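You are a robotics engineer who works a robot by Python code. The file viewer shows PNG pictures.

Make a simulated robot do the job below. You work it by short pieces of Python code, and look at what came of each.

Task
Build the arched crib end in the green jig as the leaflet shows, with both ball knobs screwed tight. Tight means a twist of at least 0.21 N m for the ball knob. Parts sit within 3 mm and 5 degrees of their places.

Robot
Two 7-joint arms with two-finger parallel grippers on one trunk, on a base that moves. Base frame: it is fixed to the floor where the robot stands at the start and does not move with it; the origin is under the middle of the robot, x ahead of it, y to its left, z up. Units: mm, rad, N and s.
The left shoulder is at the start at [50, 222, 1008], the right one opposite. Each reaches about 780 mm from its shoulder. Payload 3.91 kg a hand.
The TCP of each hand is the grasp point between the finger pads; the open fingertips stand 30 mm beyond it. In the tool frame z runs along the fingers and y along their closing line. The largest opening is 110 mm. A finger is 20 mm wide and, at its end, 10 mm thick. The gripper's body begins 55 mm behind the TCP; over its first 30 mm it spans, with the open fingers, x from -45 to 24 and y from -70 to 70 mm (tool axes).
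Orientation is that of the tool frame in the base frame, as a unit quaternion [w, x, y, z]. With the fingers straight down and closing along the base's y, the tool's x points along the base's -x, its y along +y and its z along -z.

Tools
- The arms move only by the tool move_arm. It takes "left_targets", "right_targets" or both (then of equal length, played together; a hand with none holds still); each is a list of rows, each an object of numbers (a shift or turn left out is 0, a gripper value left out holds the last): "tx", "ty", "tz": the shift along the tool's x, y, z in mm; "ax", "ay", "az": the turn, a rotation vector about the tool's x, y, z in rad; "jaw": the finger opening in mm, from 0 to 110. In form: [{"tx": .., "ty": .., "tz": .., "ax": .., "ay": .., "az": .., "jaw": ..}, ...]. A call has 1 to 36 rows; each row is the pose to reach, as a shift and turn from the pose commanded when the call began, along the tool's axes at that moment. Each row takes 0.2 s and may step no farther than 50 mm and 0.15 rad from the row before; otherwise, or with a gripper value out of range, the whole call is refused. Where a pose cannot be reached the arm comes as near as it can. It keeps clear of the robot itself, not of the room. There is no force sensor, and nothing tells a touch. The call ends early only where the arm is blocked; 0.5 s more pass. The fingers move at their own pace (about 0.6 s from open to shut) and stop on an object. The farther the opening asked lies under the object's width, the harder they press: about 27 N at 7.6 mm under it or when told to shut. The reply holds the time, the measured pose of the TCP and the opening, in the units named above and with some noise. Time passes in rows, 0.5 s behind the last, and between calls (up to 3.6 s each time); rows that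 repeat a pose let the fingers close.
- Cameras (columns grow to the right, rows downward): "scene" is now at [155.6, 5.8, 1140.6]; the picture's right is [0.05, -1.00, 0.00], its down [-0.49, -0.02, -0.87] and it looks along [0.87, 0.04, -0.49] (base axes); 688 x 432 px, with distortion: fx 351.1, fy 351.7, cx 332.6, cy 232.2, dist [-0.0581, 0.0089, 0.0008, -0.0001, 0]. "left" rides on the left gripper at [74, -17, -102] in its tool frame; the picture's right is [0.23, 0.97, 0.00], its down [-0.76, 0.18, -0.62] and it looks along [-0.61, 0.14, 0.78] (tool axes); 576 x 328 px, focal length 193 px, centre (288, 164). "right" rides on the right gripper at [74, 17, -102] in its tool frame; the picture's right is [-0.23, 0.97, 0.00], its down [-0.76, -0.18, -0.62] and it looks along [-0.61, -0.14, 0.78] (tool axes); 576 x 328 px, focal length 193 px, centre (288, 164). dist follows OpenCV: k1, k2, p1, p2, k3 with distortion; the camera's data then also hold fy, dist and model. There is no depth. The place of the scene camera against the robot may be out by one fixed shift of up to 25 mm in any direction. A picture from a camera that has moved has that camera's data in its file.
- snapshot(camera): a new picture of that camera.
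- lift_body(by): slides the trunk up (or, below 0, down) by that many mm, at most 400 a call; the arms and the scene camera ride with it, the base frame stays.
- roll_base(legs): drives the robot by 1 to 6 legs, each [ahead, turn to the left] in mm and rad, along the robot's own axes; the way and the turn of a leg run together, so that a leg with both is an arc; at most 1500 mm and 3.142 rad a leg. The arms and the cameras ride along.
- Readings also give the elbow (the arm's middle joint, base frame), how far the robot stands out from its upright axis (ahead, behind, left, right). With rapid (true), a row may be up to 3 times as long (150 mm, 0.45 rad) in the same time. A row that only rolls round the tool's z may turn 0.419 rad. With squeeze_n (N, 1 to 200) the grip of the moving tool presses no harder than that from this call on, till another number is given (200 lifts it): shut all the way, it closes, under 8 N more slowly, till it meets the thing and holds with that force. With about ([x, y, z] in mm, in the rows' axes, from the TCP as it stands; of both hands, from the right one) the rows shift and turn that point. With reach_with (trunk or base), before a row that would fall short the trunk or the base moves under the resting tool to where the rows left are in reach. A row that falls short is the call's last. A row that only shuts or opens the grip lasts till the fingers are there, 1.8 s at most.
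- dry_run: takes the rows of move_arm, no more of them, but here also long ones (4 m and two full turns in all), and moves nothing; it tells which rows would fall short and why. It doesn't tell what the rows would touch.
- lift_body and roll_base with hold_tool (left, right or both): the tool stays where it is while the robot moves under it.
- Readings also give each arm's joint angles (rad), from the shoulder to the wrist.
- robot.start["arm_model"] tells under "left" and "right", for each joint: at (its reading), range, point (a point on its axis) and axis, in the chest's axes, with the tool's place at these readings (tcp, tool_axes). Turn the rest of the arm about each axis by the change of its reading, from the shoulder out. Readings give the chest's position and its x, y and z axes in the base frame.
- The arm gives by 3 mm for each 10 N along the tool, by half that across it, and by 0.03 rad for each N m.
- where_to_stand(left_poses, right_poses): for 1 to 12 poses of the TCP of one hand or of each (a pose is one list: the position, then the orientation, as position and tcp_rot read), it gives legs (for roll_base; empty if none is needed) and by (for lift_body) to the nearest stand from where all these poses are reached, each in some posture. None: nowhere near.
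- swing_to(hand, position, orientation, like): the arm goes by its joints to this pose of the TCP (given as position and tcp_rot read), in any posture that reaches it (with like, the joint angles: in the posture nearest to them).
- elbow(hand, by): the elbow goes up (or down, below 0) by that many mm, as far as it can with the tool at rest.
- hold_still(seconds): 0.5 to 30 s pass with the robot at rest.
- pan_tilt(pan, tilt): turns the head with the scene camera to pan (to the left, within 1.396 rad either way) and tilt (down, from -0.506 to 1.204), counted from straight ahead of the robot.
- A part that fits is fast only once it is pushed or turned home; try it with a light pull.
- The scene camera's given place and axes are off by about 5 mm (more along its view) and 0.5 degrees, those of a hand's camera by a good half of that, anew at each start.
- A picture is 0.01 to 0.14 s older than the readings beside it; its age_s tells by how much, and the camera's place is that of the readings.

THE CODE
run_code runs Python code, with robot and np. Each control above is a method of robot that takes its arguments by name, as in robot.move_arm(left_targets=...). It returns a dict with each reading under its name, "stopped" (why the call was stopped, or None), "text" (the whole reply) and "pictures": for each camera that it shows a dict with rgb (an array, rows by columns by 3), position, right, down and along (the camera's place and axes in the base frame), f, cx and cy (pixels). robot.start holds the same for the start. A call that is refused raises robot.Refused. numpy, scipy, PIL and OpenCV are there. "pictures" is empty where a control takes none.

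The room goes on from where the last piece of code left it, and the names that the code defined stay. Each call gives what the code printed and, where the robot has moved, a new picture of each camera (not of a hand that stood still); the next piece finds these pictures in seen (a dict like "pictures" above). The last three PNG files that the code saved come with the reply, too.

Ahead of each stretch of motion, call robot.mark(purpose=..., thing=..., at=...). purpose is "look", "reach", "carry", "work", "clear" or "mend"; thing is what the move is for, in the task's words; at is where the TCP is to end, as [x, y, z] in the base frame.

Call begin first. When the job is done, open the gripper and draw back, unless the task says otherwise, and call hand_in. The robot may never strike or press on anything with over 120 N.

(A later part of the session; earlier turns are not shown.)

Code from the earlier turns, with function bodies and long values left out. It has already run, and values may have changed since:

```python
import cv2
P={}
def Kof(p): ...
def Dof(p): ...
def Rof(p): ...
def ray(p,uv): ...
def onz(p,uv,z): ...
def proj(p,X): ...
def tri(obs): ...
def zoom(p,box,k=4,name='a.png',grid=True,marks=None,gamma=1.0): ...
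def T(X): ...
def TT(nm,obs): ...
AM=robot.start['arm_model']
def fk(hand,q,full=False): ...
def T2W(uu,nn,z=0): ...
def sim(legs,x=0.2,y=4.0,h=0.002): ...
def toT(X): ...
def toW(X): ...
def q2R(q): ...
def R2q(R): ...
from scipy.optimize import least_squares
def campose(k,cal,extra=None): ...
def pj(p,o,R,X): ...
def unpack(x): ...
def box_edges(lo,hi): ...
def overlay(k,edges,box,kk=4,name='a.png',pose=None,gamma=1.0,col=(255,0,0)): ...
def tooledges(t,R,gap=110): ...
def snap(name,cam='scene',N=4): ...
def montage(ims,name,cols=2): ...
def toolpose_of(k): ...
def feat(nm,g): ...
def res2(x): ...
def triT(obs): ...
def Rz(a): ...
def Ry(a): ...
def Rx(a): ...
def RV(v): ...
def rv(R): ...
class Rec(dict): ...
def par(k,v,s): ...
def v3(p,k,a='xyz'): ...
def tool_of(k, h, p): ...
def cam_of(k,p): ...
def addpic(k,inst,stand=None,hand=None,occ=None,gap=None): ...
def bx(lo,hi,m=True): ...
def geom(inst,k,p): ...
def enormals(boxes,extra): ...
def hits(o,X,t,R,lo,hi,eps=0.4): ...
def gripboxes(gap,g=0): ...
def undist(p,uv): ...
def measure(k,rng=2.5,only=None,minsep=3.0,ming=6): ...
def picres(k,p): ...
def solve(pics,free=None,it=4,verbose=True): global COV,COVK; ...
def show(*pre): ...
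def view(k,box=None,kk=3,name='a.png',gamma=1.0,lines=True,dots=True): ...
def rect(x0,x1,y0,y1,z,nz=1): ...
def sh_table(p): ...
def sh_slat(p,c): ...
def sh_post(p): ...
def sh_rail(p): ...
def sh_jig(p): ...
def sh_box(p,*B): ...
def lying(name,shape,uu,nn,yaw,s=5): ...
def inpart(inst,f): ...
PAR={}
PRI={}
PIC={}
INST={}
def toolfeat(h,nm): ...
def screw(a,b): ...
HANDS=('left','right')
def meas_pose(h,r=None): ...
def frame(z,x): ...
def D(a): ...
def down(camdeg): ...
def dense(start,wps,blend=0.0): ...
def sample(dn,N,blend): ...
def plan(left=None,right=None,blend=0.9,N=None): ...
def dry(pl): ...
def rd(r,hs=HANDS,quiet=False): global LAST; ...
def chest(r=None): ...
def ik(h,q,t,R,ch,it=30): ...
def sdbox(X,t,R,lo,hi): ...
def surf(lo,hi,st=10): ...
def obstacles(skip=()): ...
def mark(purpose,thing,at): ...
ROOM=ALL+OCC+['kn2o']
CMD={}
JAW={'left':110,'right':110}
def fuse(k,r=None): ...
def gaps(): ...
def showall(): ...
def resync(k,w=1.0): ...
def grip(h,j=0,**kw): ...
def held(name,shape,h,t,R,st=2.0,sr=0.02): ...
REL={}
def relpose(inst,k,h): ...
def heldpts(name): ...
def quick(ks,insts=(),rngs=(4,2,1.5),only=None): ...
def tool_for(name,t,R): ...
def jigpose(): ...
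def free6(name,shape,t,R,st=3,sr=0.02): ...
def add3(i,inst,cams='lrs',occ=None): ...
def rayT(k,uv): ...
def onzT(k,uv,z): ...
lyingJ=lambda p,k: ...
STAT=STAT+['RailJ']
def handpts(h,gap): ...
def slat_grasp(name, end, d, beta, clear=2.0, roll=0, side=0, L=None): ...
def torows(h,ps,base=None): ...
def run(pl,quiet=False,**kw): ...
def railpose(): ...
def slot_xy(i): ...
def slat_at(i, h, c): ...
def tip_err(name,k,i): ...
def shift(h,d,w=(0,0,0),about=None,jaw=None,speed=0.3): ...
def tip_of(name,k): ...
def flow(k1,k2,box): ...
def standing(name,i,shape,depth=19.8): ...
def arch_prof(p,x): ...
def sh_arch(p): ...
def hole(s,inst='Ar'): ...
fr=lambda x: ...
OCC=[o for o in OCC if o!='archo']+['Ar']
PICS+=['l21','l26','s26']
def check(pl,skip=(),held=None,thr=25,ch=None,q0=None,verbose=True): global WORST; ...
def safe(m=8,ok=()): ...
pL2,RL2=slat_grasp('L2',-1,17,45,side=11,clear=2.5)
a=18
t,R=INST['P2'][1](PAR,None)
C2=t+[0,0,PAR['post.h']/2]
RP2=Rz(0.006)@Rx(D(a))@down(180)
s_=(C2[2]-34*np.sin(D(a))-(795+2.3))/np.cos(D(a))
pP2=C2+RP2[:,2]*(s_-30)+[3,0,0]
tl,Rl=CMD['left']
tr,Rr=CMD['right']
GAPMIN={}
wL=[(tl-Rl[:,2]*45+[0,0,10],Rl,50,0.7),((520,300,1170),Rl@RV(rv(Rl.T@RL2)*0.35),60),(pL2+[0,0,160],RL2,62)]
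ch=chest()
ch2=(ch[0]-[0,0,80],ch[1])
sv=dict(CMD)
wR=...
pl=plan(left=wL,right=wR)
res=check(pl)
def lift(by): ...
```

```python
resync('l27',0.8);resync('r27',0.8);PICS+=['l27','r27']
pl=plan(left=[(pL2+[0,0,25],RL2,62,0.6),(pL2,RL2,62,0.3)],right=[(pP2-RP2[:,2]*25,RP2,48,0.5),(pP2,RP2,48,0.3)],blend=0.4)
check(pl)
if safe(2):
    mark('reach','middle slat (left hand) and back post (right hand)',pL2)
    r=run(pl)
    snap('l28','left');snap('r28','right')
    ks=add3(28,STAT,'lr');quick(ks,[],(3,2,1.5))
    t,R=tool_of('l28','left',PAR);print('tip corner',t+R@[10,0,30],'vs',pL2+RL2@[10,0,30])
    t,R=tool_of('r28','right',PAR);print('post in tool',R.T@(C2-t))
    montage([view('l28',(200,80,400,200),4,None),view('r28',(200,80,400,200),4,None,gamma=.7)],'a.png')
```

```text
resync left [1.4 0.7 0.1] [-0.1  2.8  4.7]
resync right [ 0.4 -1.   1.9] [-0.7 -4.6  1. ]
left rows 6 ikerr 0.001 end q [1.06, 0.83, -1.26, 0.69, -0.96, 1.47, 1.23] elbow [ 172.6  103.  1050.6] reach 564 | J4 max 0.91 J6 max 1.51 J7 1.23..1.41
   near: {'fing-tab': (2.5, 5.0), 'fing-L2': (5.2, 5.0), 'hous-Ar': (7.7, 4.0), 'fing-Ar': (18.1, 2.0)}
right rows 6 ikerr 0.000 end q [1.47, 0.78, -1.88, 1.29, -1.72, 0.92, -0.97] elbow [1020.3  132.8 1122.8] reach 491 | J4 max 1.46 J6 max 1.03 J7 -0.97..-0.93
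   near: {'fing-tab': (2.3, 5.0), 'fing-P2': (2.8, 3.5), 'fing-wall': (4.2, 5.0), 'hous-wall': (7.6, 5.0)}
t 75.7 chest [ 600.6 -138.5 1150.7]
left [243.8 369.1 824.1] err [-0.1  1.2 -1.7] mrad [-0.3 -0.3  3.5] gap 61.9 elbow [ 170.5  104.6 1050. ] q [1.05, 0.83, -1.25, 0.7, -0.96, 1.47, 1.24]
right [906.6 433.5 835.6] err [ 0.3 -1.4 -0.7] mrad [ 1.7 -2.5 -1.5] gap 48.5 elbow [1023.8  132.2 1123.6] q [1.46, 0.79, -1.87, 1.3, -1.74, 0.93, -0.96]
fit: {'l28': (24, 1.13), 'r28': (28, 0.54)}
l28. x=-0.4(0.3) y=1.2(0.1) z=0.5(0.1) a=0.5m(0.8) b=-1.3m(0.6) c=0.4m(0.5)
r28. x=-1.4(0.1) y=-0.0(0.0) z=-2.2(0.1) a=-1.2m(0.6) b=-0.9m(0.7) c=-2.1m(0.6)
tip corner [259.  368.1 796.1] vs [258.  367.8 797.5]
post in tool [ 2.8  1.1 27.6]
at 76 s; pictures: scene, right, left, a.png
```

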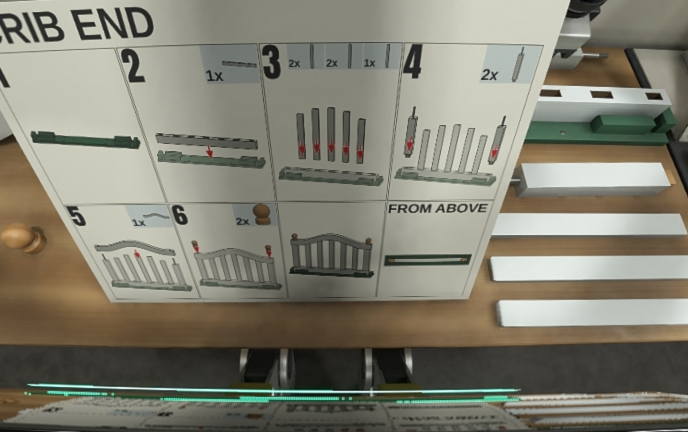

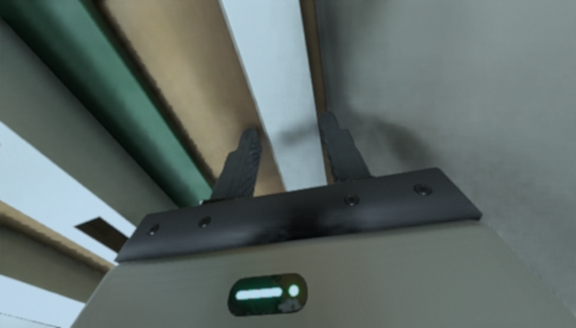

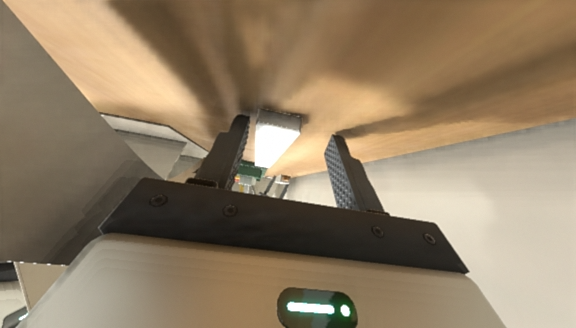

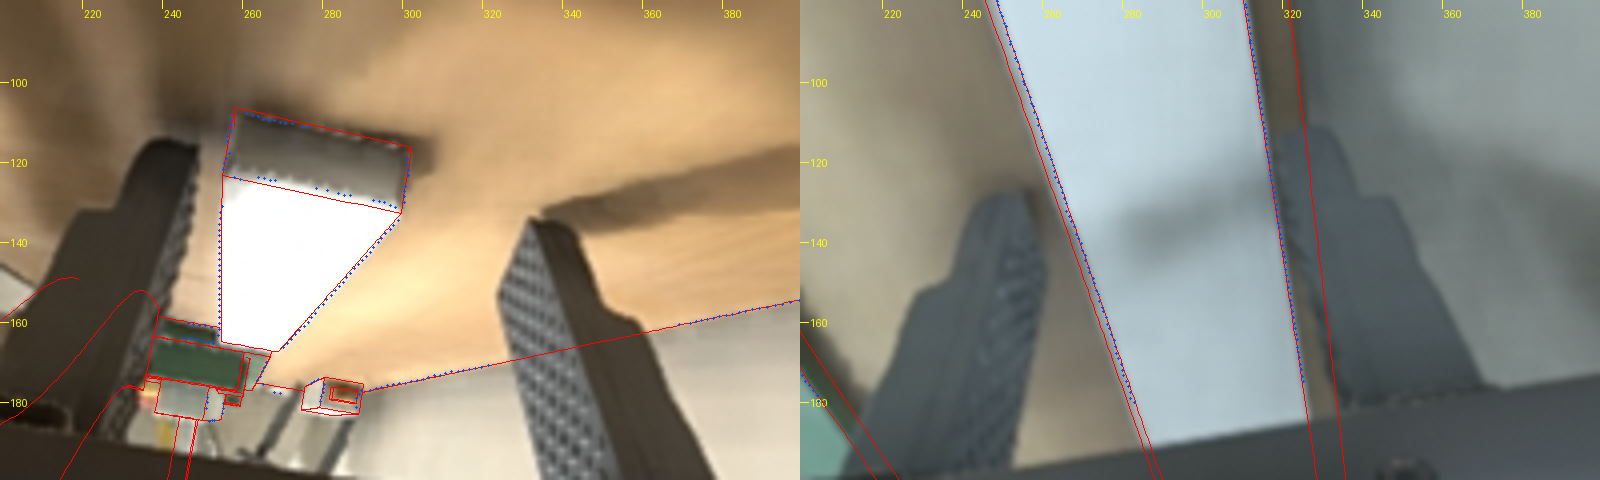

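```python
mark('reach','middle slat (left hand) and back post (right hand)',pL2)
tl,Rl=CMD['left'];tr,Rr=CMD['right']
r=run({'left':[(tl,Rl,j) for j in(50,38,26,0,0)],'right':[(tr,Rr,j) for j in(43,38,30,0,0)]},quiet=True)
snap('l29','left');snap('r29','right');snap('s29')
a_,b_=relpose('L2','l28','left');a_[1]=0;held('L2h',('slat','m'),'left',a_,b_,st=1.5,sr=0.03)
a_,b_=relpose('P2','r28','right');held('P2h',('post',),'right',a_,b_,st=4,sr=(0.3,0.03,0.05))
for x in('L2','P2'): STAT.remove(x);ROOM.remove(x)
ks=add3(29,STAT+['L2h','P2h']);quick(ks,['L2h','P2h'],(5,3,2,1.5))
montage([view('l29',(200,80,400,200),4,None),view('r29',(200,0,400,200),4,None,gamma=.7)],'a.png')
```

```text
left [243.7 368.6 824.4] err [-0.2  0.6 -1.4] mrad [0.4 0.1 1.9] gap 28.9
right [905.  435.2 836.6] err [-1.3  0.3  0.3] mrad [-2.2  4.3 -0.4] gap 39.4
fit: {'l29': (16, 0.31), 'r29': (26, 0.3), 's29': (113, 0.57)}
l29. x=-0.8(0.5) y=1.5(0.4) z=0.5(0.2) a=0.0m(0.9) b=-1.6m(0.8) c=0.0m(0.8)
r29. x=-0.0(0.1) y=1.8(0.1) z=-1.2(0.1) a=-1.9m(0.6) b=-2.2m(0.8) c=0.9m(0.7)
s29. x=0.2(0.2) y=0.4(0.3) z=-0.5(0.3) a=-0.6m(0.6) b=-0.9m(0.5) c=-0.6m(0.3)
L2h. x=1.6(0.3) y=-1.2(0.2) z=-1.8(0.5) a=1.8m(8.5) b=-4.0m(1.9) c=-16.7m(8.7)
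P2h. x=-0.3(0.6) y=-2.6(0.1) z=0.2(0.7) a=-0.0(0.0) b=-8.6m(5.3) c=0.9m(1.6)
at 77 s; pictures: scene, right, left, a.png
```

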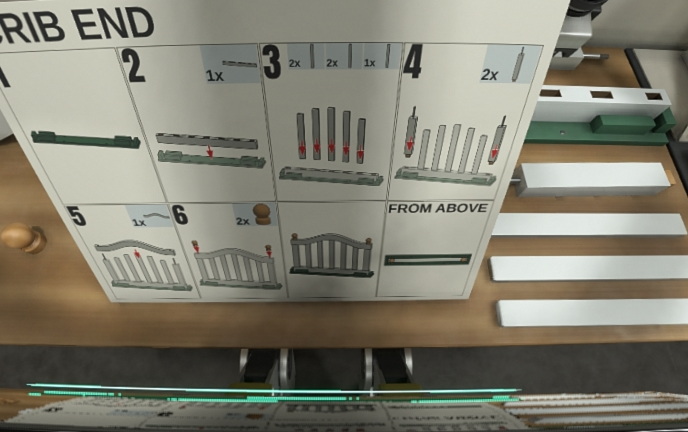

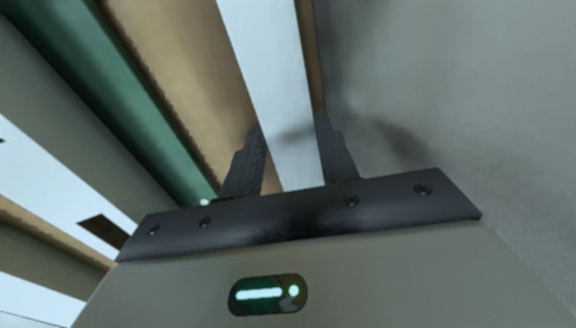

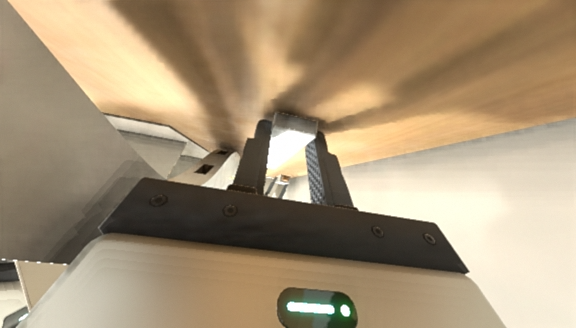

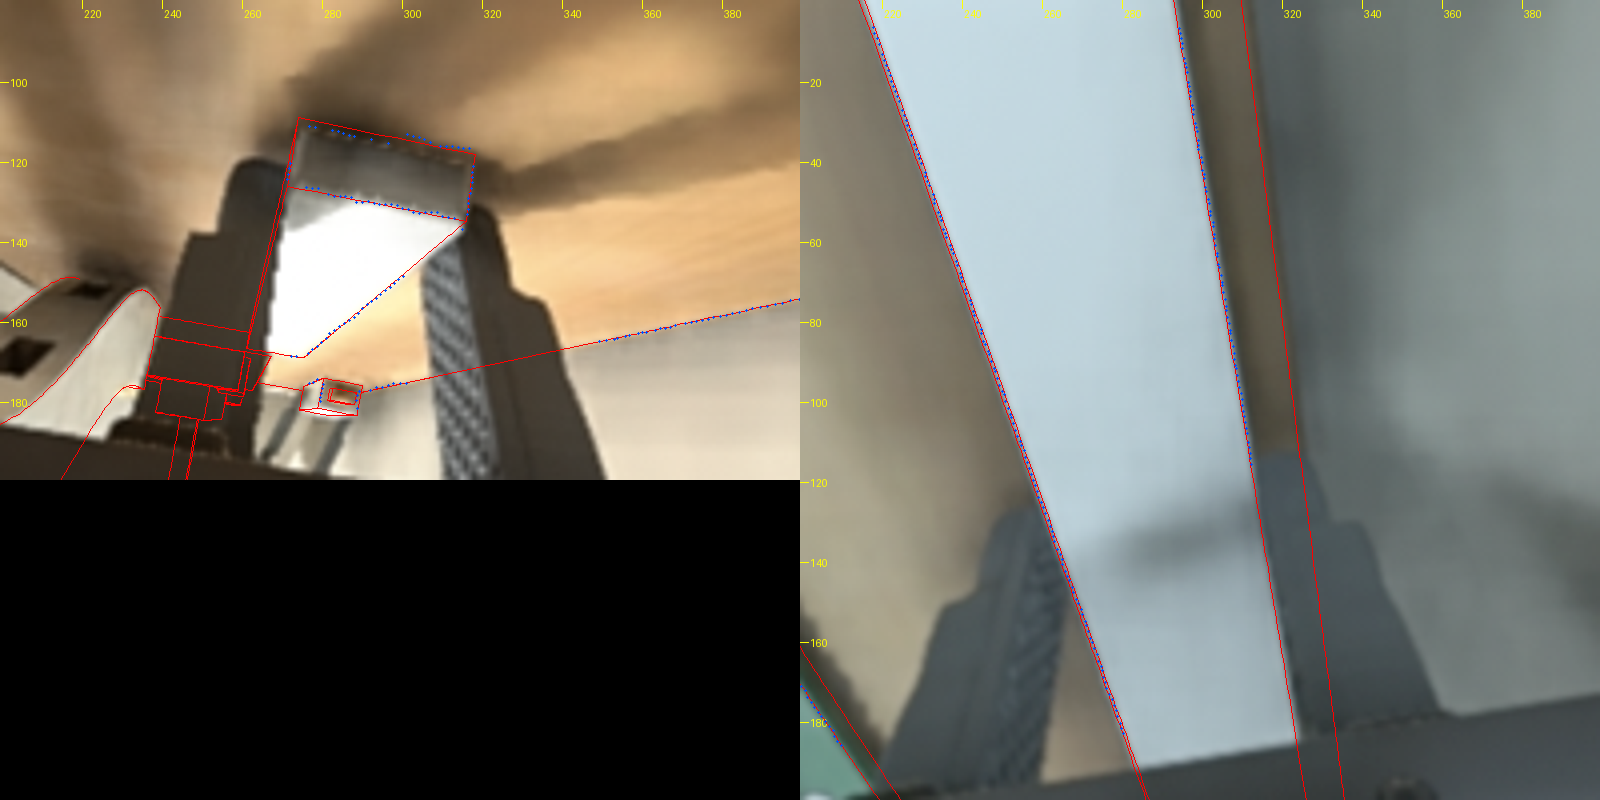

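```python
pH,RH=tool_for('L2h',*slat_at(-1,12,'m'));print(pH)
t0,R0=CMD['left'];w_=rv(R0.T@RH);tr,Rr=CMD['right']
wL=[(t0+[0,3,30],R0,0,0.5),(t0+[0,10,120],R0@RV(w_*0.08),0),((330,360,1080),R0@RV(w_*0.6),0),((520,345,1160),RH,0),(pH+[-20,42,18],RH,0),(pH+[0,25,10],RH,0,0.7),(pH,RH,0,0.45)]
RPw=Rz(D(0))@Rr
wR=[(tr-Rr[:,2]*25+[0,0,5],Rr,0,0.4),(tr+[25,-45,85],Rr,0,0.7),((950,230,925),Rr,0,0.7)]
pl=plan(left=wL,right=wR);GAPMIN={'left':29,'right':39}
check(pl,held={'left':heldpts('L2h'),'right':heldpts('P2h')},thr=30)
if safe(6,ok=['held-tab','fing-tab']) and dry(pl):
    mark('carry','middle slat (left hand) and back post to the front (right hand)',pH)
    r=run(pl)
    snap('l30','left');snap('r30','right');snap('s30')
```

```text
[ 757.   298.9 1133.2]
left rows 26 ikerr 0.001 end q [1.88, -0.25, -1.46, 1.42, -2.07, 1.72, 1.6] elbow [ 470.6  181.3 1239. ] reach 470 | J4 max 1.96 J6 max 1.72 J7 1.26..1.60
   near: {'held-Ar': (7.8, 11.5), 'hous-Ar': (8.8, 0.0), 'held-tab': (10.5, 0.0), 'fing-tab': (11.7, 0.0), 'held-RailJ': (12.0, 25.0), 'cam-Ar': (27.6, 0.0)}
right rows 26 ikerr 0.000 end q [1.7, 1.53, -1.88, 2.23, -1.89, 1.19, -0.82] elbow [1119.5  -58.6 1148.9] reach 294 | J4 max 2.23 J6 max 1.19 J7 -0.97..-0.81
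   near: {'held-tab': (2.7, 0.0), 'fing-tab': (6.3, 0.0), 'hous-wall': (8.4, 0.0), 'fing-wall': (9.2, 0.0), 'held-wall': (20.9, 0.0), 'held-leaf2': (24.0, 16.0)}
dry: every row is in reach
t 82.9 chest [ 601.  -137.3 1154.9]
left [ 757.   297.1 1132.4] err [-0.  -1.8 -0.8] mrad [ 1.  -1.  -3.7] gap 28.9 elbow [ 469.2  185.6 1233.6] q [1.85, -0.24, -1.45, 1.44, -2.11, 1.74, 1.6]
right [950.4 230.4 923.7] err [ 0.4  0.4 -1.3] mrad [-2.2  4.3 -0.4] gap 35.4 elbow [1118.5  -56.4 1151.8] q [1.64, 1.53, -1.83, 2.23, -1.9, 1.18, -0.81]
at 83 s; pictures: scene, right, left
```

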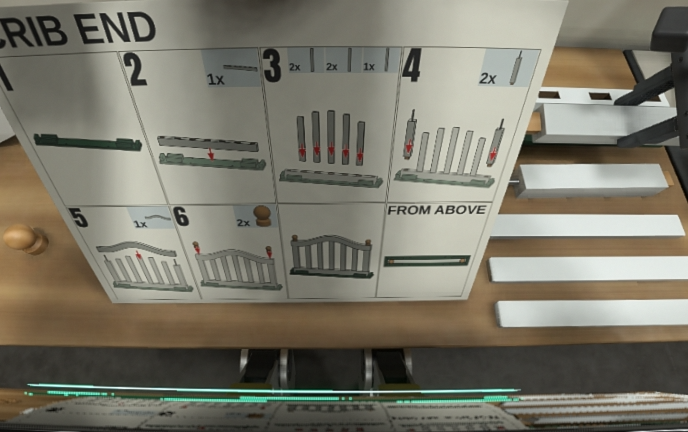

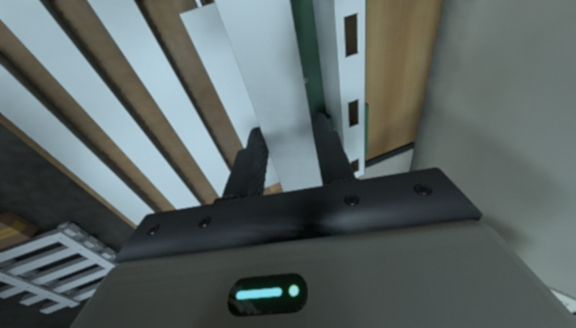

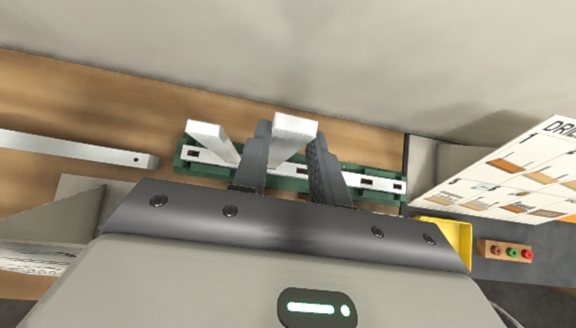

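```python
PAR['P2h.a']=PRI['P2h.a'][0]
a_,b_=REL['P2h'](PAR);bal=np.array([[1,0,0],[0,-1,0],[0,0,-1.]])@np.eye(3)
print(b_)
b2=np.round(b_);b2=np.array([[np.sign(b_[0,0]),0,0],[0,np.sign(b_[1,1]),0],[0,0,np.sign(b_[2,2])]]);print(np.linalg.det(b2))
held('P2h',('post',),'right',np.array([a_[0],0,38.]),b2,st=(2,1,5),sr=(0.02,0.04,0.02))
ks=add3(30,STAT+['L2h','P2h']);quick(ks,['L2h','P2h'],(6,4,2.5,1.5))
e,a=tip_err('L2h','l30',-1)
def slot_profile(k,i,x0=2,x1=12,name=None):
    # brightness across the rail's top at slot i, as a function of n-offset (mm)
    o,R=cam_of(k,PAR);Rr=railpose()[1];c=slot_xy(i);ys=np.arange(-18,8.1,1.0);g=P[k]['rgb'].astype(np.float32).mean(2);out=[]
    for y in ys:
        X=np.array([c+Rr@[x,y,0] for x in np.linspace(x0,x1,11)]);uv=pj(P[k],o,R,X).astype(np.float32)
        out.append(cv2.remap(g,uv[None,:,0],uv[None,:,1],cv2.INTER_CUBIC).mean())
    print(k,' '.join(f'{y:.0f}:{v:.0f}' for y,v in zip(ys,out)))
slot_profile('l30',-1);slot_profile('l20',-2);slot_profile('l21',-2);slot_profile('l22',-2)
montage([view('l30',(240,140,320,190),9,None),zoom('l30',(240,140,320,190),9,None)],'a.png')
montage([view('r30',(170,0,380,200),4,None,gamma=.7),view('s30',(500,60,688,210),4,None)],'b.png')
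```

```text
[[ 1.   0.   0. ]
 [ 0.  -1.   0.3]
 [ 0.  -0.3 -1. ]]
1.0
fit: {'l30': (78, 0.65), 'r30': (63, 0.63), 's30': (81, 0.68)}
l30. x=1.1(0.2) y=0.9(0.1) z=0.2(0.2) a=-2.3m(0.5) b=1.1m(0.5) c=0.1m(0.4)
r30. x=-0.5(0.1) y=-0.2(0.1) z=-1.6(0.1) a=-0.9m(0.5) b=-0.3m(0.6) c=-1.9m(0.4)
s30. x=0.3(0.2) y=0.4(0.3) z=-0.5(0.3) a=-1.0m(0.6) b=-1.1m(0.5) c=-0.2m(0.3)
L2h. x=-0.8(0.3) y=-1.2(0.3) z=-0.1(0.8) a=0.1m(16.6) b=-13.6m(17.4) c=16.5m(10.7)
P2h. x=-5.6(0.3) y=-0.3(0.1) z=8.5(0.4) a=26.0m(7.8) b=-14.5m(5.6) c=5.2m(1.9)
tip-slot [-5.7 -3.5  7.4] tilt mrad [ -7.2  22.7 -28.6]
l30 -18:69 -17:96 -16:126 -15:157 -14:181 -13:200 -12:210 -11:212 -10:212 -9:209 -8:197 -7:172 -6:142 -5:130 -4:140 -3:158 -2:168 -1:169 0:168 1:166 2:164 3:163 4:162 5:160 6:158 7:157 8:156
l20 -18:70 -17:92 -16:118 -15:142 -14:166 -13:187 -12:198 -11:202 -10:205 -9:206 -8:197 -7:166 -6:120 -5:82 -4:73 -3:97 -2:136 -1:162 0:169 1:167 2:164 3:162 4:161 5:160 6:160 7:160 8:160
l21 -18:74 -17:94 -16:115 -15:131 -14:144 -13:156 -12:160 -11:159 -10:156 -9:152 -8:144 -7:134 -6:135 -5:152 -4:168 -3:174 -2:174 -1:173 0:171 1:171 2:170 3:169 4:168 5:167 6:167 7:166 8:165
l22 -18:87 -17:113 -16:130 -15:138 -14:146 -13:152 -12:153 -11:152 -10:148 -9:144 -8:138 -7:133 -6:139 -5:154 -4:164 -3:167 -2:167 -1:166 0:166 1:166 2:165 3:164 4:163 5:162 6:160 7:158 8:157
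at 83 s; pictures: a.png, b.png
```

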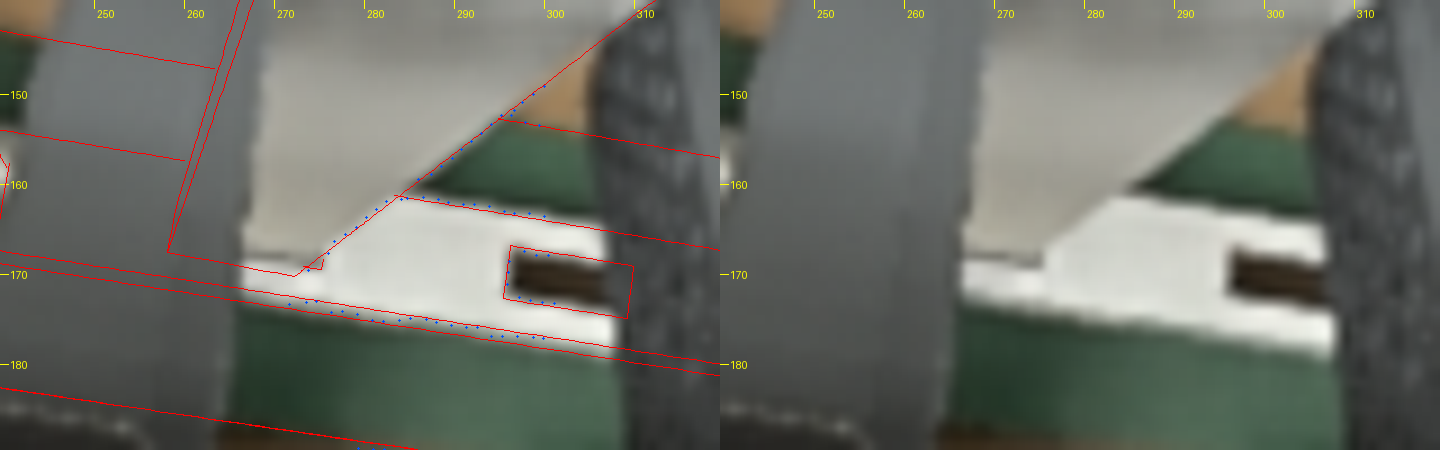

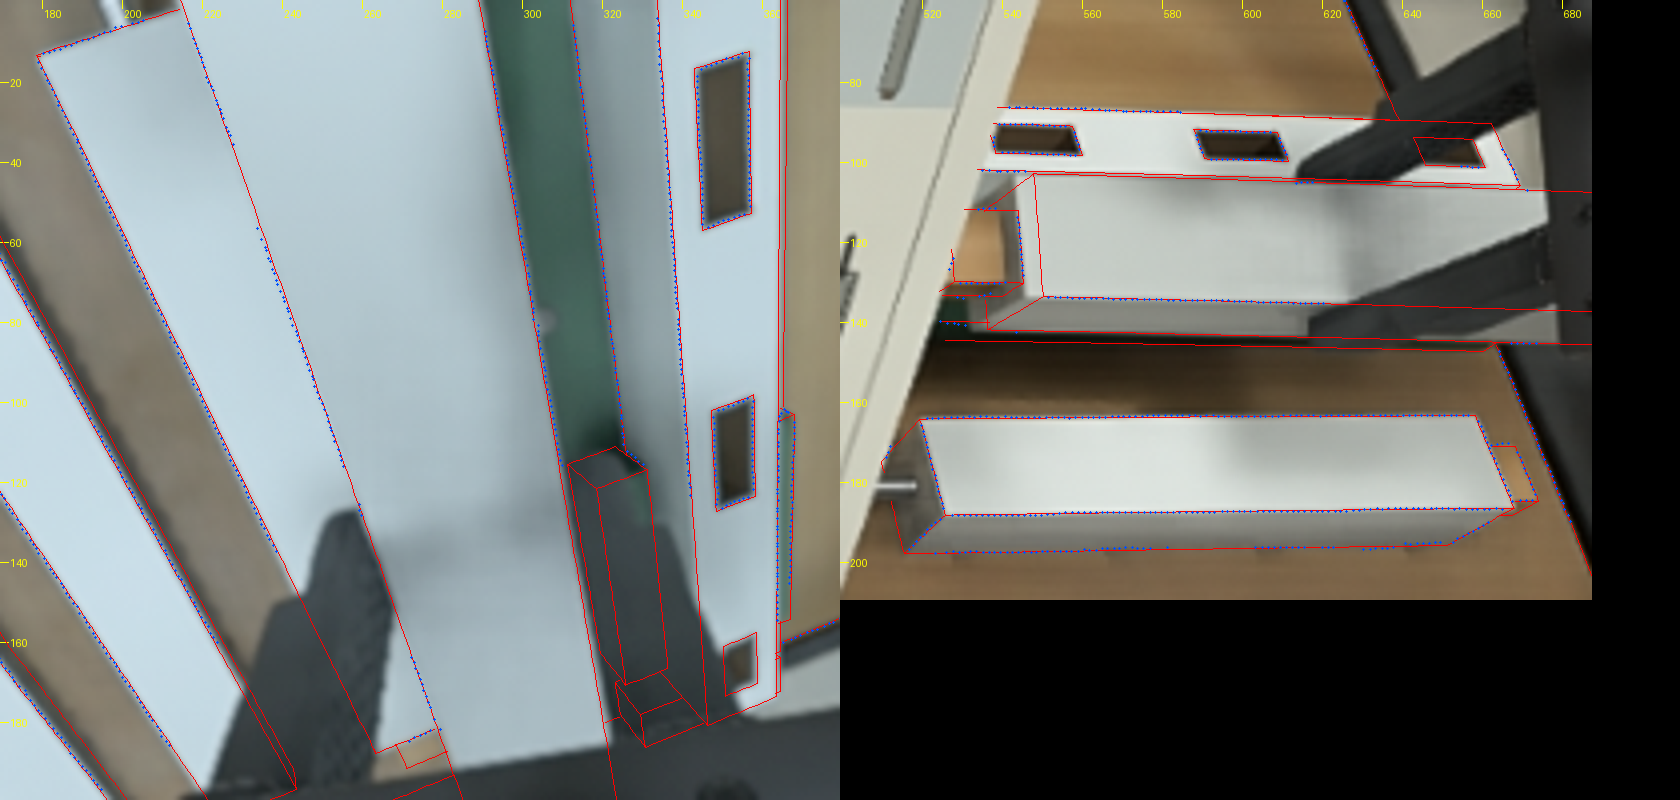

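```python
def held2(name,shape,h,t,R,st=(1,0.4,1),sr=(0.015,0.015,0.003),y0=None):
    # offsets in the part's own axes (x along, y across the pads), turning about the grip point
    t=np.array(t,float);R=R.copy();s=np.sign(R[1,1]);y=np.array([0,s,0.]);x=R[:,0]-y*(R[:,0]@y);x/=np.linalg.norm(x);R=np.array([x,y,np.cross(x,y)]).T
    t[1]=YOFF[h] if y0 is None else y0
    for a,v in zip('xyz',st): par(name+'.'+a,0,v)
    for a,v in zip('abc',sr): par(name+'.'+a,0,v)
    def rel(p):
        Q=R@RV(v3(p,name+'.','abc'))@R.T;c=np.array([0,0,25.]);return Q@(t-c)+c+R@v3(p,name+'.'),Q@R
    REL[name]=rel
    def pose(p,k):
        tt,Rt=tool_of(k,h,p) if k else CMD[h];a,b=rel(p);return tt+Rt@a,Rt@b
    INST[name]=(shape,pose)
YOFF={'left':-0.5,'right':0.0}
def tipgap(k,i,name,side,add=True):
    # where the tip's front edge falls on the rail's top, from the dark strip of slot before it
    o,R=cam_of(k,PAR);Rr=railpose()[1];c=slot_xy(i);ys=np.arange(-11,6.01,0.25);g=(P[k]['rgb'].astype(np.float32).mean(2)/255)**2.2;pr=[]
    xs=np.linspace(3,11,9)*side
    for y in ys:
        uv=pj(P[k],o,R,np.array([c+Rr@[x,y,0] for x in xs])).astype(np.float32);pr.append(cv2.remap(g,uv[None,:,0],uv[None,:,1],cv2.INTER_CUBIC).mean())
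    pr=np.array(pr);from scipy.special import erf
    def f(x):
        a,b,l,r_,s=x;F=lambda z:0.5*(1+erf((ys-z)/(s*1.414)));return l*(1-F(a))+0.02*(F(a)-F(b))+r_*F(b)
    so=least_squares(lambda x:np.r_[(f(x)-pr)/0.01,(x[0]+6.5)/0.3],[-6.5,-4,pr[0],pr[-1],1.2]);a,b=so.x[:2];print('gap edges',a.round(2),b.round(2),'blur',so.x[4].round(2))
    bb=b-(a+6.5);uv=pj(P[k],o,R,c+Rr@[7*side,bb,0])[0];cl=INST[name][0][1]
    if add: PIC[k]['pts']=[(lambda p,k_,uv=uv:edgepoint(name,p,k_,uv,cl),uv,0.2)]
    return bb
def edgepoint(name,p,k,uv,cl):
    t,R=INST[name][1](p,k);a=t+R@np.array([p['slat.L'+cl]/2,0,p['slat.t']]);d=R[:,1]
    o,Rc=cam_of(k,p);x=undist(P[k],[uv])[0];r_=Rc@np.array([x[0],x[1],1]);s=np.linalg.lstsq(np.array([d,-r_]).T,o-a,rcond=None)[0];return a+d*s[0]
print('check on first slat:',tipgap('l20',-2,'L1h',1,False))
a_,b_=relpose('L2','l28','left');held2('L2h',('slat','m'),'left',a_,b_)
quick(['l30'],['L2h'],(3,1.5));tipgap('l30',-1,'L2h',1);quick(['l30'],['L2h'],(2,1.5))
e,a=tip_err('L2h','l30',-1)
montage([view('l30',(240,100,330,190),8,None),zoom('l30',(240,100,330,190),8,None)],'a.png')
```

```text
gap edges -6.61 -2.58 blur 1.07
check on first slat: -2.4751838280210396
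fit: {'l30': (79, 0.67)}
l30. x=1.1(0.2) y=0.9(0.1) z=0.2(0.2) a=-2.2m(0.5) b=1.0m(0.5) c=0.1m(0.4)
L2h. x=0.7(0.5) y=0.1(0.1) z=0.1(0.2) a=5.7m(9.0) b=-0.1m(4.0) c=-0.5m(2.9)
gap edges -6.57 -4.55 blur 1.33
fit: {'l30': (81, 0.64)}
l30. x=1.1(0.2) y=0.9(0.1) z=0.2(0.2) a=-2.2m(0.5) b=1.0m(0.5) c=0.1m(0.4)
L2h. x=0.7(0.5) y=0.1(0.1) z=0.1(0.2) a=5.7m(9.1) b=0.8m(1.5) c=-0.3m(1.9)
tip-slot [-1.3  0.7  7.3] tilt mrad [  7.3   7.1 -23. ]
at 83 s; pictures: a.png
```

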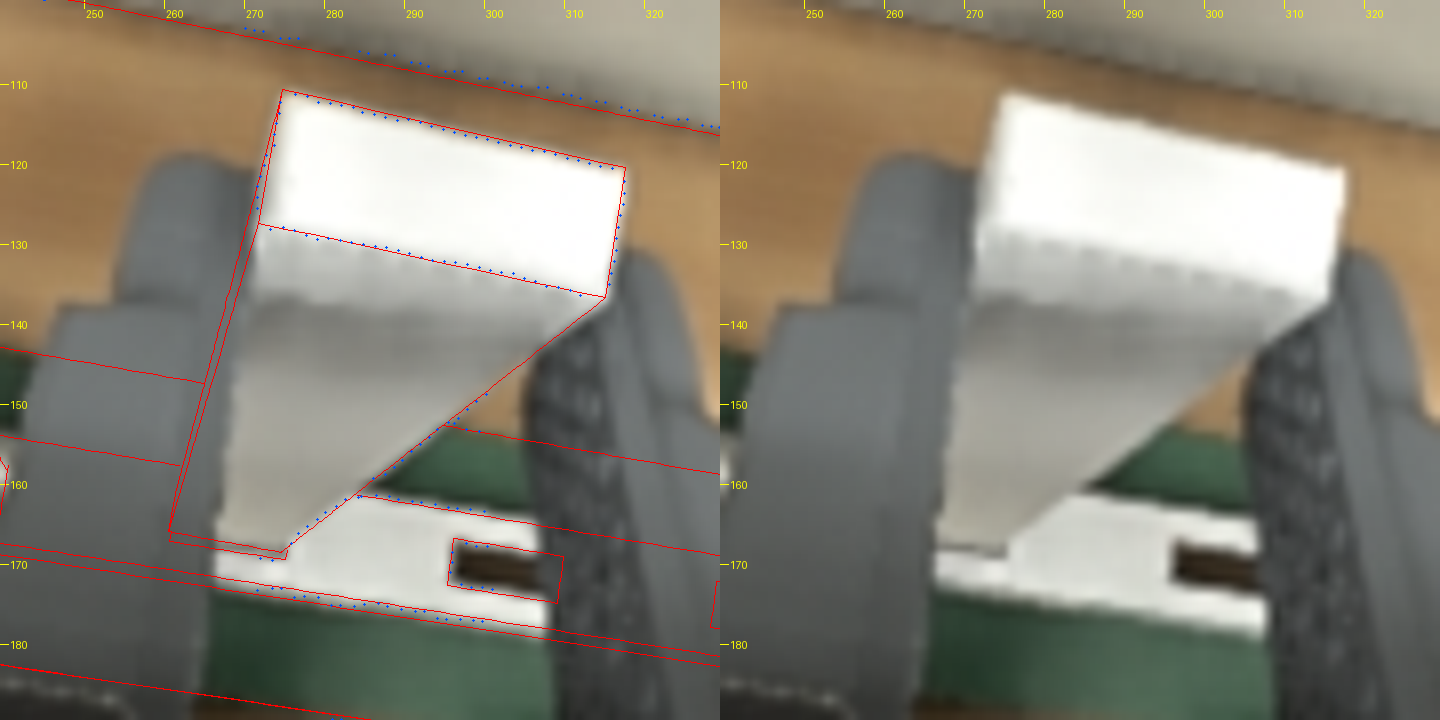

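```python
def insert(h,name,k,i,thing,depth=19.8,over=2.5,gain=0.9):
    e,a=tip_err(name,k,i);tip=tip_of(name,k);Rr=railpose()[1]
    d=Rr@np.array([-gain*e[0],-gain*e[1],0]);w=-gain*a/1000
    top=min(3.5,e[2]-1)
    W=[shift(h,d+[0,0,top-e[2]],w,tip,speed=0.2),shift(h,d+[0,0,-7-e[2]],w,tip,speed=0.16)]
    z0=(meas_pose(h)[0]-CMD[h][0])[2]
    mark('work',thing+' (into its slot)',W[1][0]+[0,0,7-depth])
    r=run(plan(**{h:W},blend=0.2),quiet=True)
    dz=(meas_pose(h)[0]-CMD[h][0])[2]
    if dz>3.2 or r['bad']: print('BLOCKED at the mouth',dz,z0);return False
    r=run(plan(**{h:[shift(h,[0,0,7-depth-over],speed=0.17)]}),quiet=True);return True
ok=insert('left','L2h','l30',-1,'middle slat')
snap('l31','left');ks=add3(31,STAT+['L2h'],'l');quick(ks,[],(3,1.5),only=STAT);e,a=tip_err('L2h','l31',-1)
print('slat in hand',flow('l30','l31',(268,105,322,145)))
montage([view('l31',(240,100,330,190),8,None),zoom('l31',(240,100,330,190),8,None)],'a.png')
```

```text
tip-slot [-1.3  0.7  7.3] tilt mrad [  7.3   7.1 -23. ]
left [ 755.8  299.6 1117.1] err [-1.1 -0.5 -2.1] mrad [ 5.3 -1.9 -5.4] gap 28.9
left [ 756.2  298.9 1104.8] err [-0.7 -1.2  0.9] mrad [ 7.6 -3.6 -7.6] gap 28.9
fit: {'l31': (70, 0.54)}
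l31. x=0.6(0.1) y=1.4(0.1) z=0.9(0.2) a=-1.4m(0.4) b=1.4m(0.4) c=-0.1m(0.3)
tip-slot [  0.3   1.4 -20.3] tilt mrad [ 6.8 -2.3 -5. ]
slat in hand ([0.11, -0.21], 0.981)
at 85 s; pictures: scene, left, a.png
```

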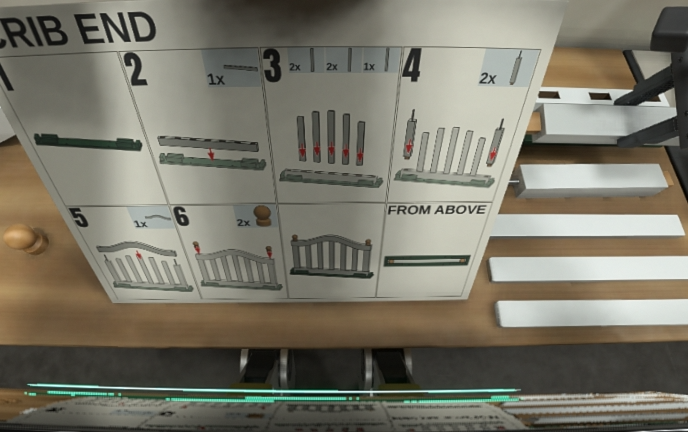

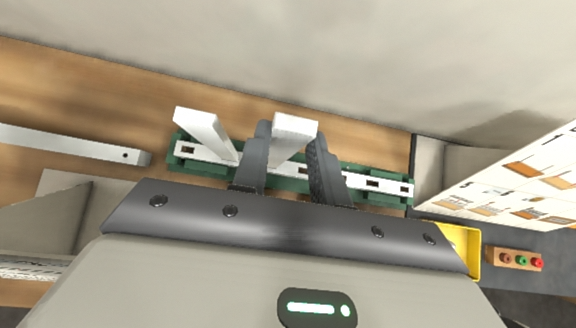

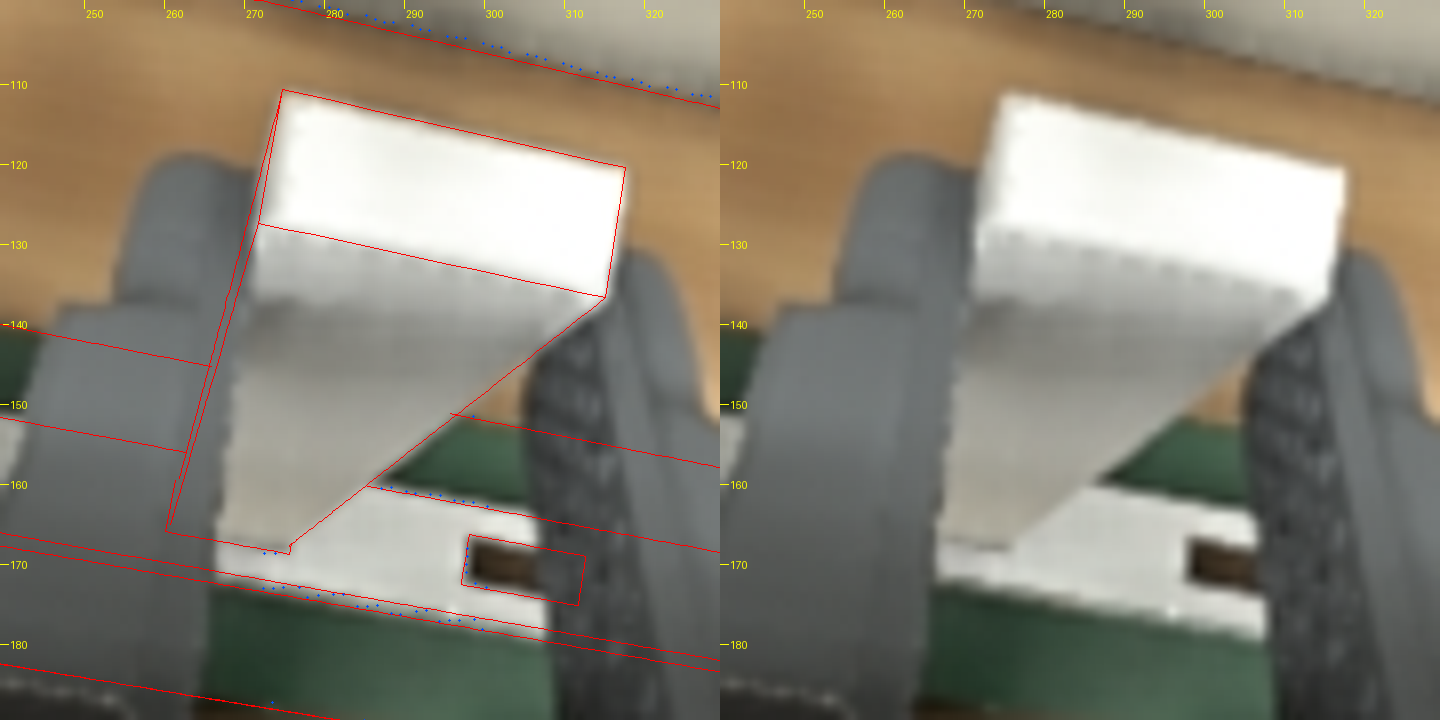

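```python
mark('clear','middle slat',CMD['left'][0])
grip('left',48)
standing('Sm1',-1,('slat','m'),20.5);STAT.append('Sm1');ROOM.append('Sm1')
snap('l32','left');ks=add3(32,STAT,'l');quick(ks,['Sm1','Sm2'],(3,1.5))
PAR['P2h.x']-=4;quick(['r30','s30'],['P2h'],(3,2,1.5))
def post_grasp(t,R,d=22,deep=18,beta=45):
    Rt=R@Ry(D(-beta))@down(180);c=t+R@np.array([-PAR['post.L']/2+d,0,PAR['post.h']-deep]);return c-Rt@np.array([10,0,30.]),Rt
tl,Rl=CMD['left'];tr,Rr=CMD['right'];GAPMIN={'right':35}
for inc,pos in[(15,(815,215,1090))]:
    Rp=Ry(D(inc));pRh,RRh=tool_for('P2h',np.array(pos,float),Rp);pLh,RLh=post_grasp(np.array(pos,float),Rp);print(pRh,pLh)
    wL=[(tl-Rl[:,2]*45+[0,0,10],Rl,54,0.7),(pLh-RLh[:,2]*70+[-20,20,0],Rl@RV(rv(Rl.T@RLh)*0.7),56),(pLh-RLh[:,2]*65,RLh,56)]
    wR=[((945,235,1010),Ry(D(5))@down(125),0),((935,235,1090),Ry(D(10))@down(50),0),(pRh+[40,5,0],RRh,0),(pRh,RRh,0,0.7)]
    pl=plan(left=wL,right=wR);res=check(pl,held={'right':heldpts('P2h')},thr=30);dry(pl)
def inter(res):
    best=(1e9,)
    for i,(a,b) in enumerate(zip(res['left_pts'],res['right_pts'])):
        for n1,(X,r1) in a.items():
            for n2,(Y,r2) in b.items():
                if np.linalg.norm(X.mean(0)-Y.mean(0))>420: continue
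                from scipy.spatial import cKDTree
                d=cKDTree(X).query(Y)[0].min()-r1-r2
                if d<best[0]: best=(round(float(d),1),n1,n2,i/2)
    print('between the arms:',best);return best[0]
inter(res)
```

```text
left [ 756.1  299.9 1102.5] err [-0.8 -0.2 -1.4] mrad [ 4.1 -2.3 -2.9] gap 47.8
fit: {'l32': (79, 0.56)}
l32. x=1.2(0.2) y=1.6(0.2) z=0.4(0.2) a=0.7m(0.8) b=1.7m(0.6) c=-0.9m(0.4)
Sm1. x=-0.1(0.4) y=-0.0(0.4) z=-1.0(0.5) a=13.5m(1.9) b=-0.6m(1.8) c=5.5m(9.2)
Sm2. x=-0.0(0.5) y=-0.1(0.4) z=-1.0(0.6) a=1.9m(2.1) b=3.1m(2.4) c=6.4m(7.0)
fit: {'r30': (63, 0.61), 's30': (81, 0.69)}
r30. x=-0.5(0.1) y=-0.2(0.1) z=-1.5(0.1) a=-0.9m(0.5) b=-0.4m(0.6) c=-1.9m(0.4)
s30. x=0.2(0.2) y=0.5(0.3) z=-0.4(0.3) a=-1.2m(0.6) b=-1.1m(0.5) c=-0.2m(0.3)
P2h. x=-5.6(0.3) y=-0.2(0.1) z=8.4(0.4) a=26.1m(8.2) b=-14.0m(5.8) c=4.9m(1.9)
[ 829.7  215.4 1134.1] [ 735.8  215.  1150.2]
left rows 26 ikerr 0.126 end q [1.51, -0.09, -0.69, 1.5, -1.67, 1.93, 3.0] elbow [ 418.1  208.9 1152.5] reach 456 | J4 max 1.54 J6 max 2.01 J7 1.66..3.00
   near: {'fing-Sm1': (9.0, 0.0), 'fing-Sm2': (27.7, 0.0), 'upper-leaf': (29.0, 25.0)}
right rows 26 ikerr 0.001 end q [2.09, 1.12, -1.6, 1.99, -1.01, 1.68, 2.52] elbow [1082.8   40.4 1227. ] reach 353 | J4 max 2.23 J6 max 1.77 J7 -0.76..2.52
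   near: {}
dry: every row is in reach
between the arms: (32.0, 'fing', 'held', 22.5)
at 86 s; pictures: scene, left
```

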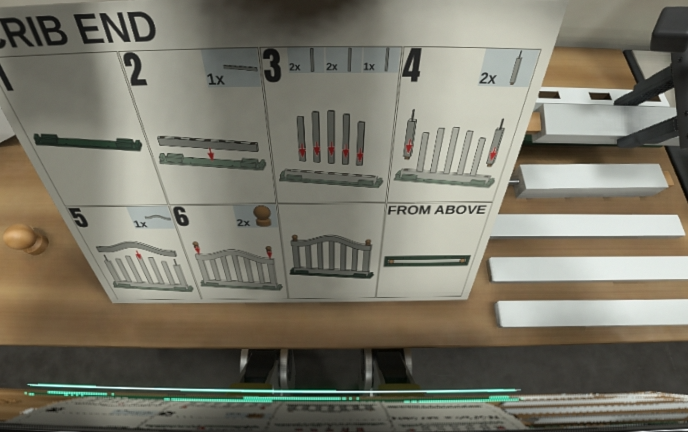

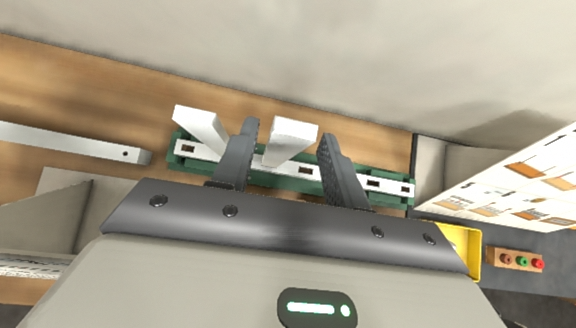

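```python
def ikpath(h,wps,q=None,ch=None,N=14):
    q=np.array(LAST[h+'_joint angles']) if q is None else q;ch=ch or chest();ps=sample(dense((CMD[h][0],CMD[h][1],JAW[h]),wps),N,0.5);em=0;rg=np.array(AM[h]['range']);mm=9
    for t,R,j in ps:
        q,e=ik(h,q,t,R,ch,12);em=max(em,e);mm=min(mm,np.minimum(q-rg[:,0],rg[:,1]-q).min())
    return q,em,np.minimum(q-rg[:,0],rg[:,1]-q).min(),mm
out=[]
for inc in(15,35,55):
  for roll in(0,25,45):
    for pos in[(760,230,1130),(830,240,1100)]:
      for yaw in (0,-20):
        Rp=Rz(D(yaw))@Rx(D(roll))@Ry(D(inc));pos=np.array(pos,float);pRh,RRh=tool_for('P2h',pos,Rp);pLh,RLh=post_grasp(pos,Rp)
        ql,el,ml,_=ikpath('left',[(tl-Rl[:,2]*45,Rl),(pLh,RLh)],N=8)
        qr,er,mr,_=ikpath('right',[((945,235,1010),down(125)),((935,235,1090),down(50)),(pRh,RRh)])
        out.append((min(ml,mr)-5*(el+er),inc,roll,yaw,pos,ml,mr,np.degrees(np.linalg.norm(rv(Rl.T@RLh))),ql,qr))
out.sort(key=lambda x:-x[0])
for o in out[:12]: print('%.2f'%o[0],o[1:5],'%.2f %.2f turnL %.0f'%o[5:8],o[8],o[9])
```

```text
0.19 (15, 0, -20, array([ 830.,  240., 1100.])) 0.20 0.19 turnL 98 [ 1.5 -0.2 -0.8  1.2 -1.6  1.8  2.6] [ 2.1  1.1 -1.6  1.9 -1.1  1.7  2.8]
0.13 (35, 25, -20, array([ 830.,  240., 1100.])) 0.13 0.17 turnL 79 [ 1.6 -0.3 -1.   1.5 -2.   1.9  2.8] [ 2.   1.6 -1.5  2.3 -1.3  1.2  2.6]
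0.08 (15, 0, -20, array([ 760.,  230., 1130.])) 0.11 0.08 turnL 98 [ 1.5 -0.  -0.8  1.4 -1.5  1.9  2.7] [ 2.4  0.9 -1.9  1.9 -0.9  1.5  2.9]
0.05 (55, 25, 0, array([ 760.,  230., 1130.])) 0.05 0.36 turnL 90 [ 2.8 -0.3 -1.9  1.3 -0.7  1.5  2.9] [ 1.9  1.5 -1.5  2.2 -0.8  1.   2. ]
0.04 (35, 0, 0, array([ 760.,  230., 1130.])) 0.04 0.53 turnL 102 [ 2.1 -0.  -1.5  1.3 -1.   1.7  3. ] [ 2.   1.1 -1.5  1.9 -0.8  1.5  2.5]
0.04 (15, 25, -20, array([ 830.,  240., 1100.])) 0.34 0.04 turnL 89 [ 1.4 -0.1 -0.9  1.7 -1.9  1.6  2.7] [ 2.1  1.2 -1.5  2.3 -1.4  1.6  3. ]
0.03 (35, 0, 0, array([ 830.,  240., 1100.])) 0.03 0.45 turnL 102 [ 1.9 -0.3 -1.1  1.  -1.5  1.9  3. ] [ 2.   1.3 -1.6  1.8 -0.9  1.6  2.2]
0.02 (35, 0, -20, array([ 830.,  240., 1100.])) 0.02 0.38 turnL 86 [ 1.9 -0.4 -1.2  0.8 -1.4  1.8  2.5] [ 2.   1.4 -1.6  2.  -1.   1.4  2.6]
0.02 (35, 0, -20, array([ 760.,  230., 1130.])) 0.02 0.13 turnL 86 [ 1.9 -0.2 -1.   1.1 -1.4  2.   2.6] [ 2.1  1.2 -1.5  2.1 -1.   1.4  2.9]
0.01 (15, 25, 0, array([ 830.,  240., 1100.])) 0.02 0.27 turnL 100 [ 1.2 -0.3 -0.8  1.8 -2.4  2.   3. ] [ 2.1  1.3 -1.5  2.2 -1.3  1.5  2.5]
0.01 (35, 25, -20, array([ 760.,  230., 1130.])) 0.01 0.05 turnL 79 [ 1.7 -0.1 -0.9  1.7 -1.8  2.   2.8] [ 2.1  1.3 -1.5  2.4 -1.3  1.3  3. ]
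0.00 (55, 25, -20, array([ 760.,  230., 1130.])) 0.01 0.10 turnL 73 [ 2.  -0.2 -1.2  1.4 -1.6  2.   2.9] [ 2.   1.6 -1.5  2.4 -1.1  0.9  2.5]
at 86 s; pictures: none, as the robot has not moved
```

```python
ch=chest();chU=(ch[0]+[0,0,80],ch[1]);sv=dict(CMD)
for h in HANDS: CMD[h]=(CMD[h][0]+[0,0,80],CMD[h][1])
out=[]
for inc in(10,25,40):
  for roll in(0,15):
    for pos in[(620,230,1150),(690,230,1150),(750,230,1150),(690,300,1190)]:
      for yaw in (0,-15):
        Rp=Rz(D(yaw))@Rx(D(roll))@Ry(D(inc));pos=np.array(pos,float);pRh,RRh=tool_for('P2h',pos,Rp);pLh,RLh=post_grasp(pos,Rp)
        ql,el,ml,_=ikpath('left',[(pLh,RLh)],N=8,ch=chU)
        qr,er,mr,_=ikpath('right',[((945,235,1090),down(125)),((900,235,1170),down(50)),(pRh,RRh)],ch=chU)
        out.append((min(ml,mr)-5*(el+er),inc,roll,yaw,pos,ml,mr,np.degrees(np.linalg.norm(rv(Rl.T@RLh))),ql,qr))
CMD.update(sv)
out.sort(key=lambda x:-x[0])
for o in out[:10]: print('%.2f'%o[0],o[1:5],'%.2f %.2f turnL %.0f'%o[5:8],o[8],o[9])
```

```text
0.14 (10, 15, 0, array([ 690.,  300., 1190.])) 0.15 0.26 turnL 106 [ 1.4  0.3 -0.7  1.8 -1.7  1.7  2.9] [ 2.1  0.7 -1.6  1.8 -1.3  1.5  2.7]
0.14 (10, 0, 0, array([ 690.,  300., 1190.])) 0.14 0.35 turnL 114 [ 1.4  0.3 -0.7  1.6 -1.6  1.8  2.9] [ 2.   0.6 -1.6  1.6 -1.1  1.7  2.6]
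0.10 (10, 0, -15, array([ 690.,  300., 1190.])) 0.18 0.11 turnL 105 [ 1.5  0.2 -0.8  1.3 -1.5  1.8  2.5] [ 2.1  0.6 -1.6  1.6 -1.1  1.6  2.9]
0.07 (25, 0, -15, array([ 750.,  230., 1150.])) 0.08 0.14 turnL 95 [ 1.5 -0.  -0.9  1.5 -1.6  1.9  2.8] [ 2.   1.1 -1.6  2.1 -1.1  1.4  2.9]
0.07 (40, 0, 0, array([ 690.,  230., 1150.])) 0.08 0.46 turnL 99 [ 2.2  0.2 -1.7  1.6 -0.9  1.5  2.9] [ 1.9  1.1 -1.6  2.1 -0.9  1.2  2.5]
0.07 (25, 15, 0, array([ 690.,  300., 1190.])) 0.07 0.40 turnL 100 [ 1.5  0.2 -0.8  1.7 -1.8  1.9  2.9] [ 2.   0.8 -1.5  1.9 -1.2  1.3  2.6]
0.05 (25, 0, -15, array([ 620.,  230., 1150.])) 0.07 0.05 turnL 95 [ 1.5  0.4 -0.9  1.8 -1.4  1.9  2.7] [ 2.4  0.6 -2.1  2.  -0.8  0.9  2.9]
0.05 (10, 15, 0, array([ 620.,  230., 1150.])) 0.06 0.10 turnL 106 [ 1.2  0.6 -0.6  2.2 -1.6  1.7  2.9] [ 2.5  0.4 -2.1  2.  -1.   1.   2.9]
0.04 (40, 15, 0, array([ 620.,  230., 1150.])) 0.05 0.21 turnL 94 [ 2.6  0.4 -1.9  2.  -0.9  1.2  3. ] [ 1.9  0.9 -1.6  2.2 -1.3  0.9  2.8]
0.04 (10, 15, -15, array([ 750.,  230., 1150.])) 0.26 0.05 turnL 98 [ 1.3  0.2 -0.8  1.9 -1.7  1.6  2.7] [ 2.7  0.8 -2.3  2.2 -1.1  1.1  3. ]
at 86 s; pictures: none, as the robot has not moved
```

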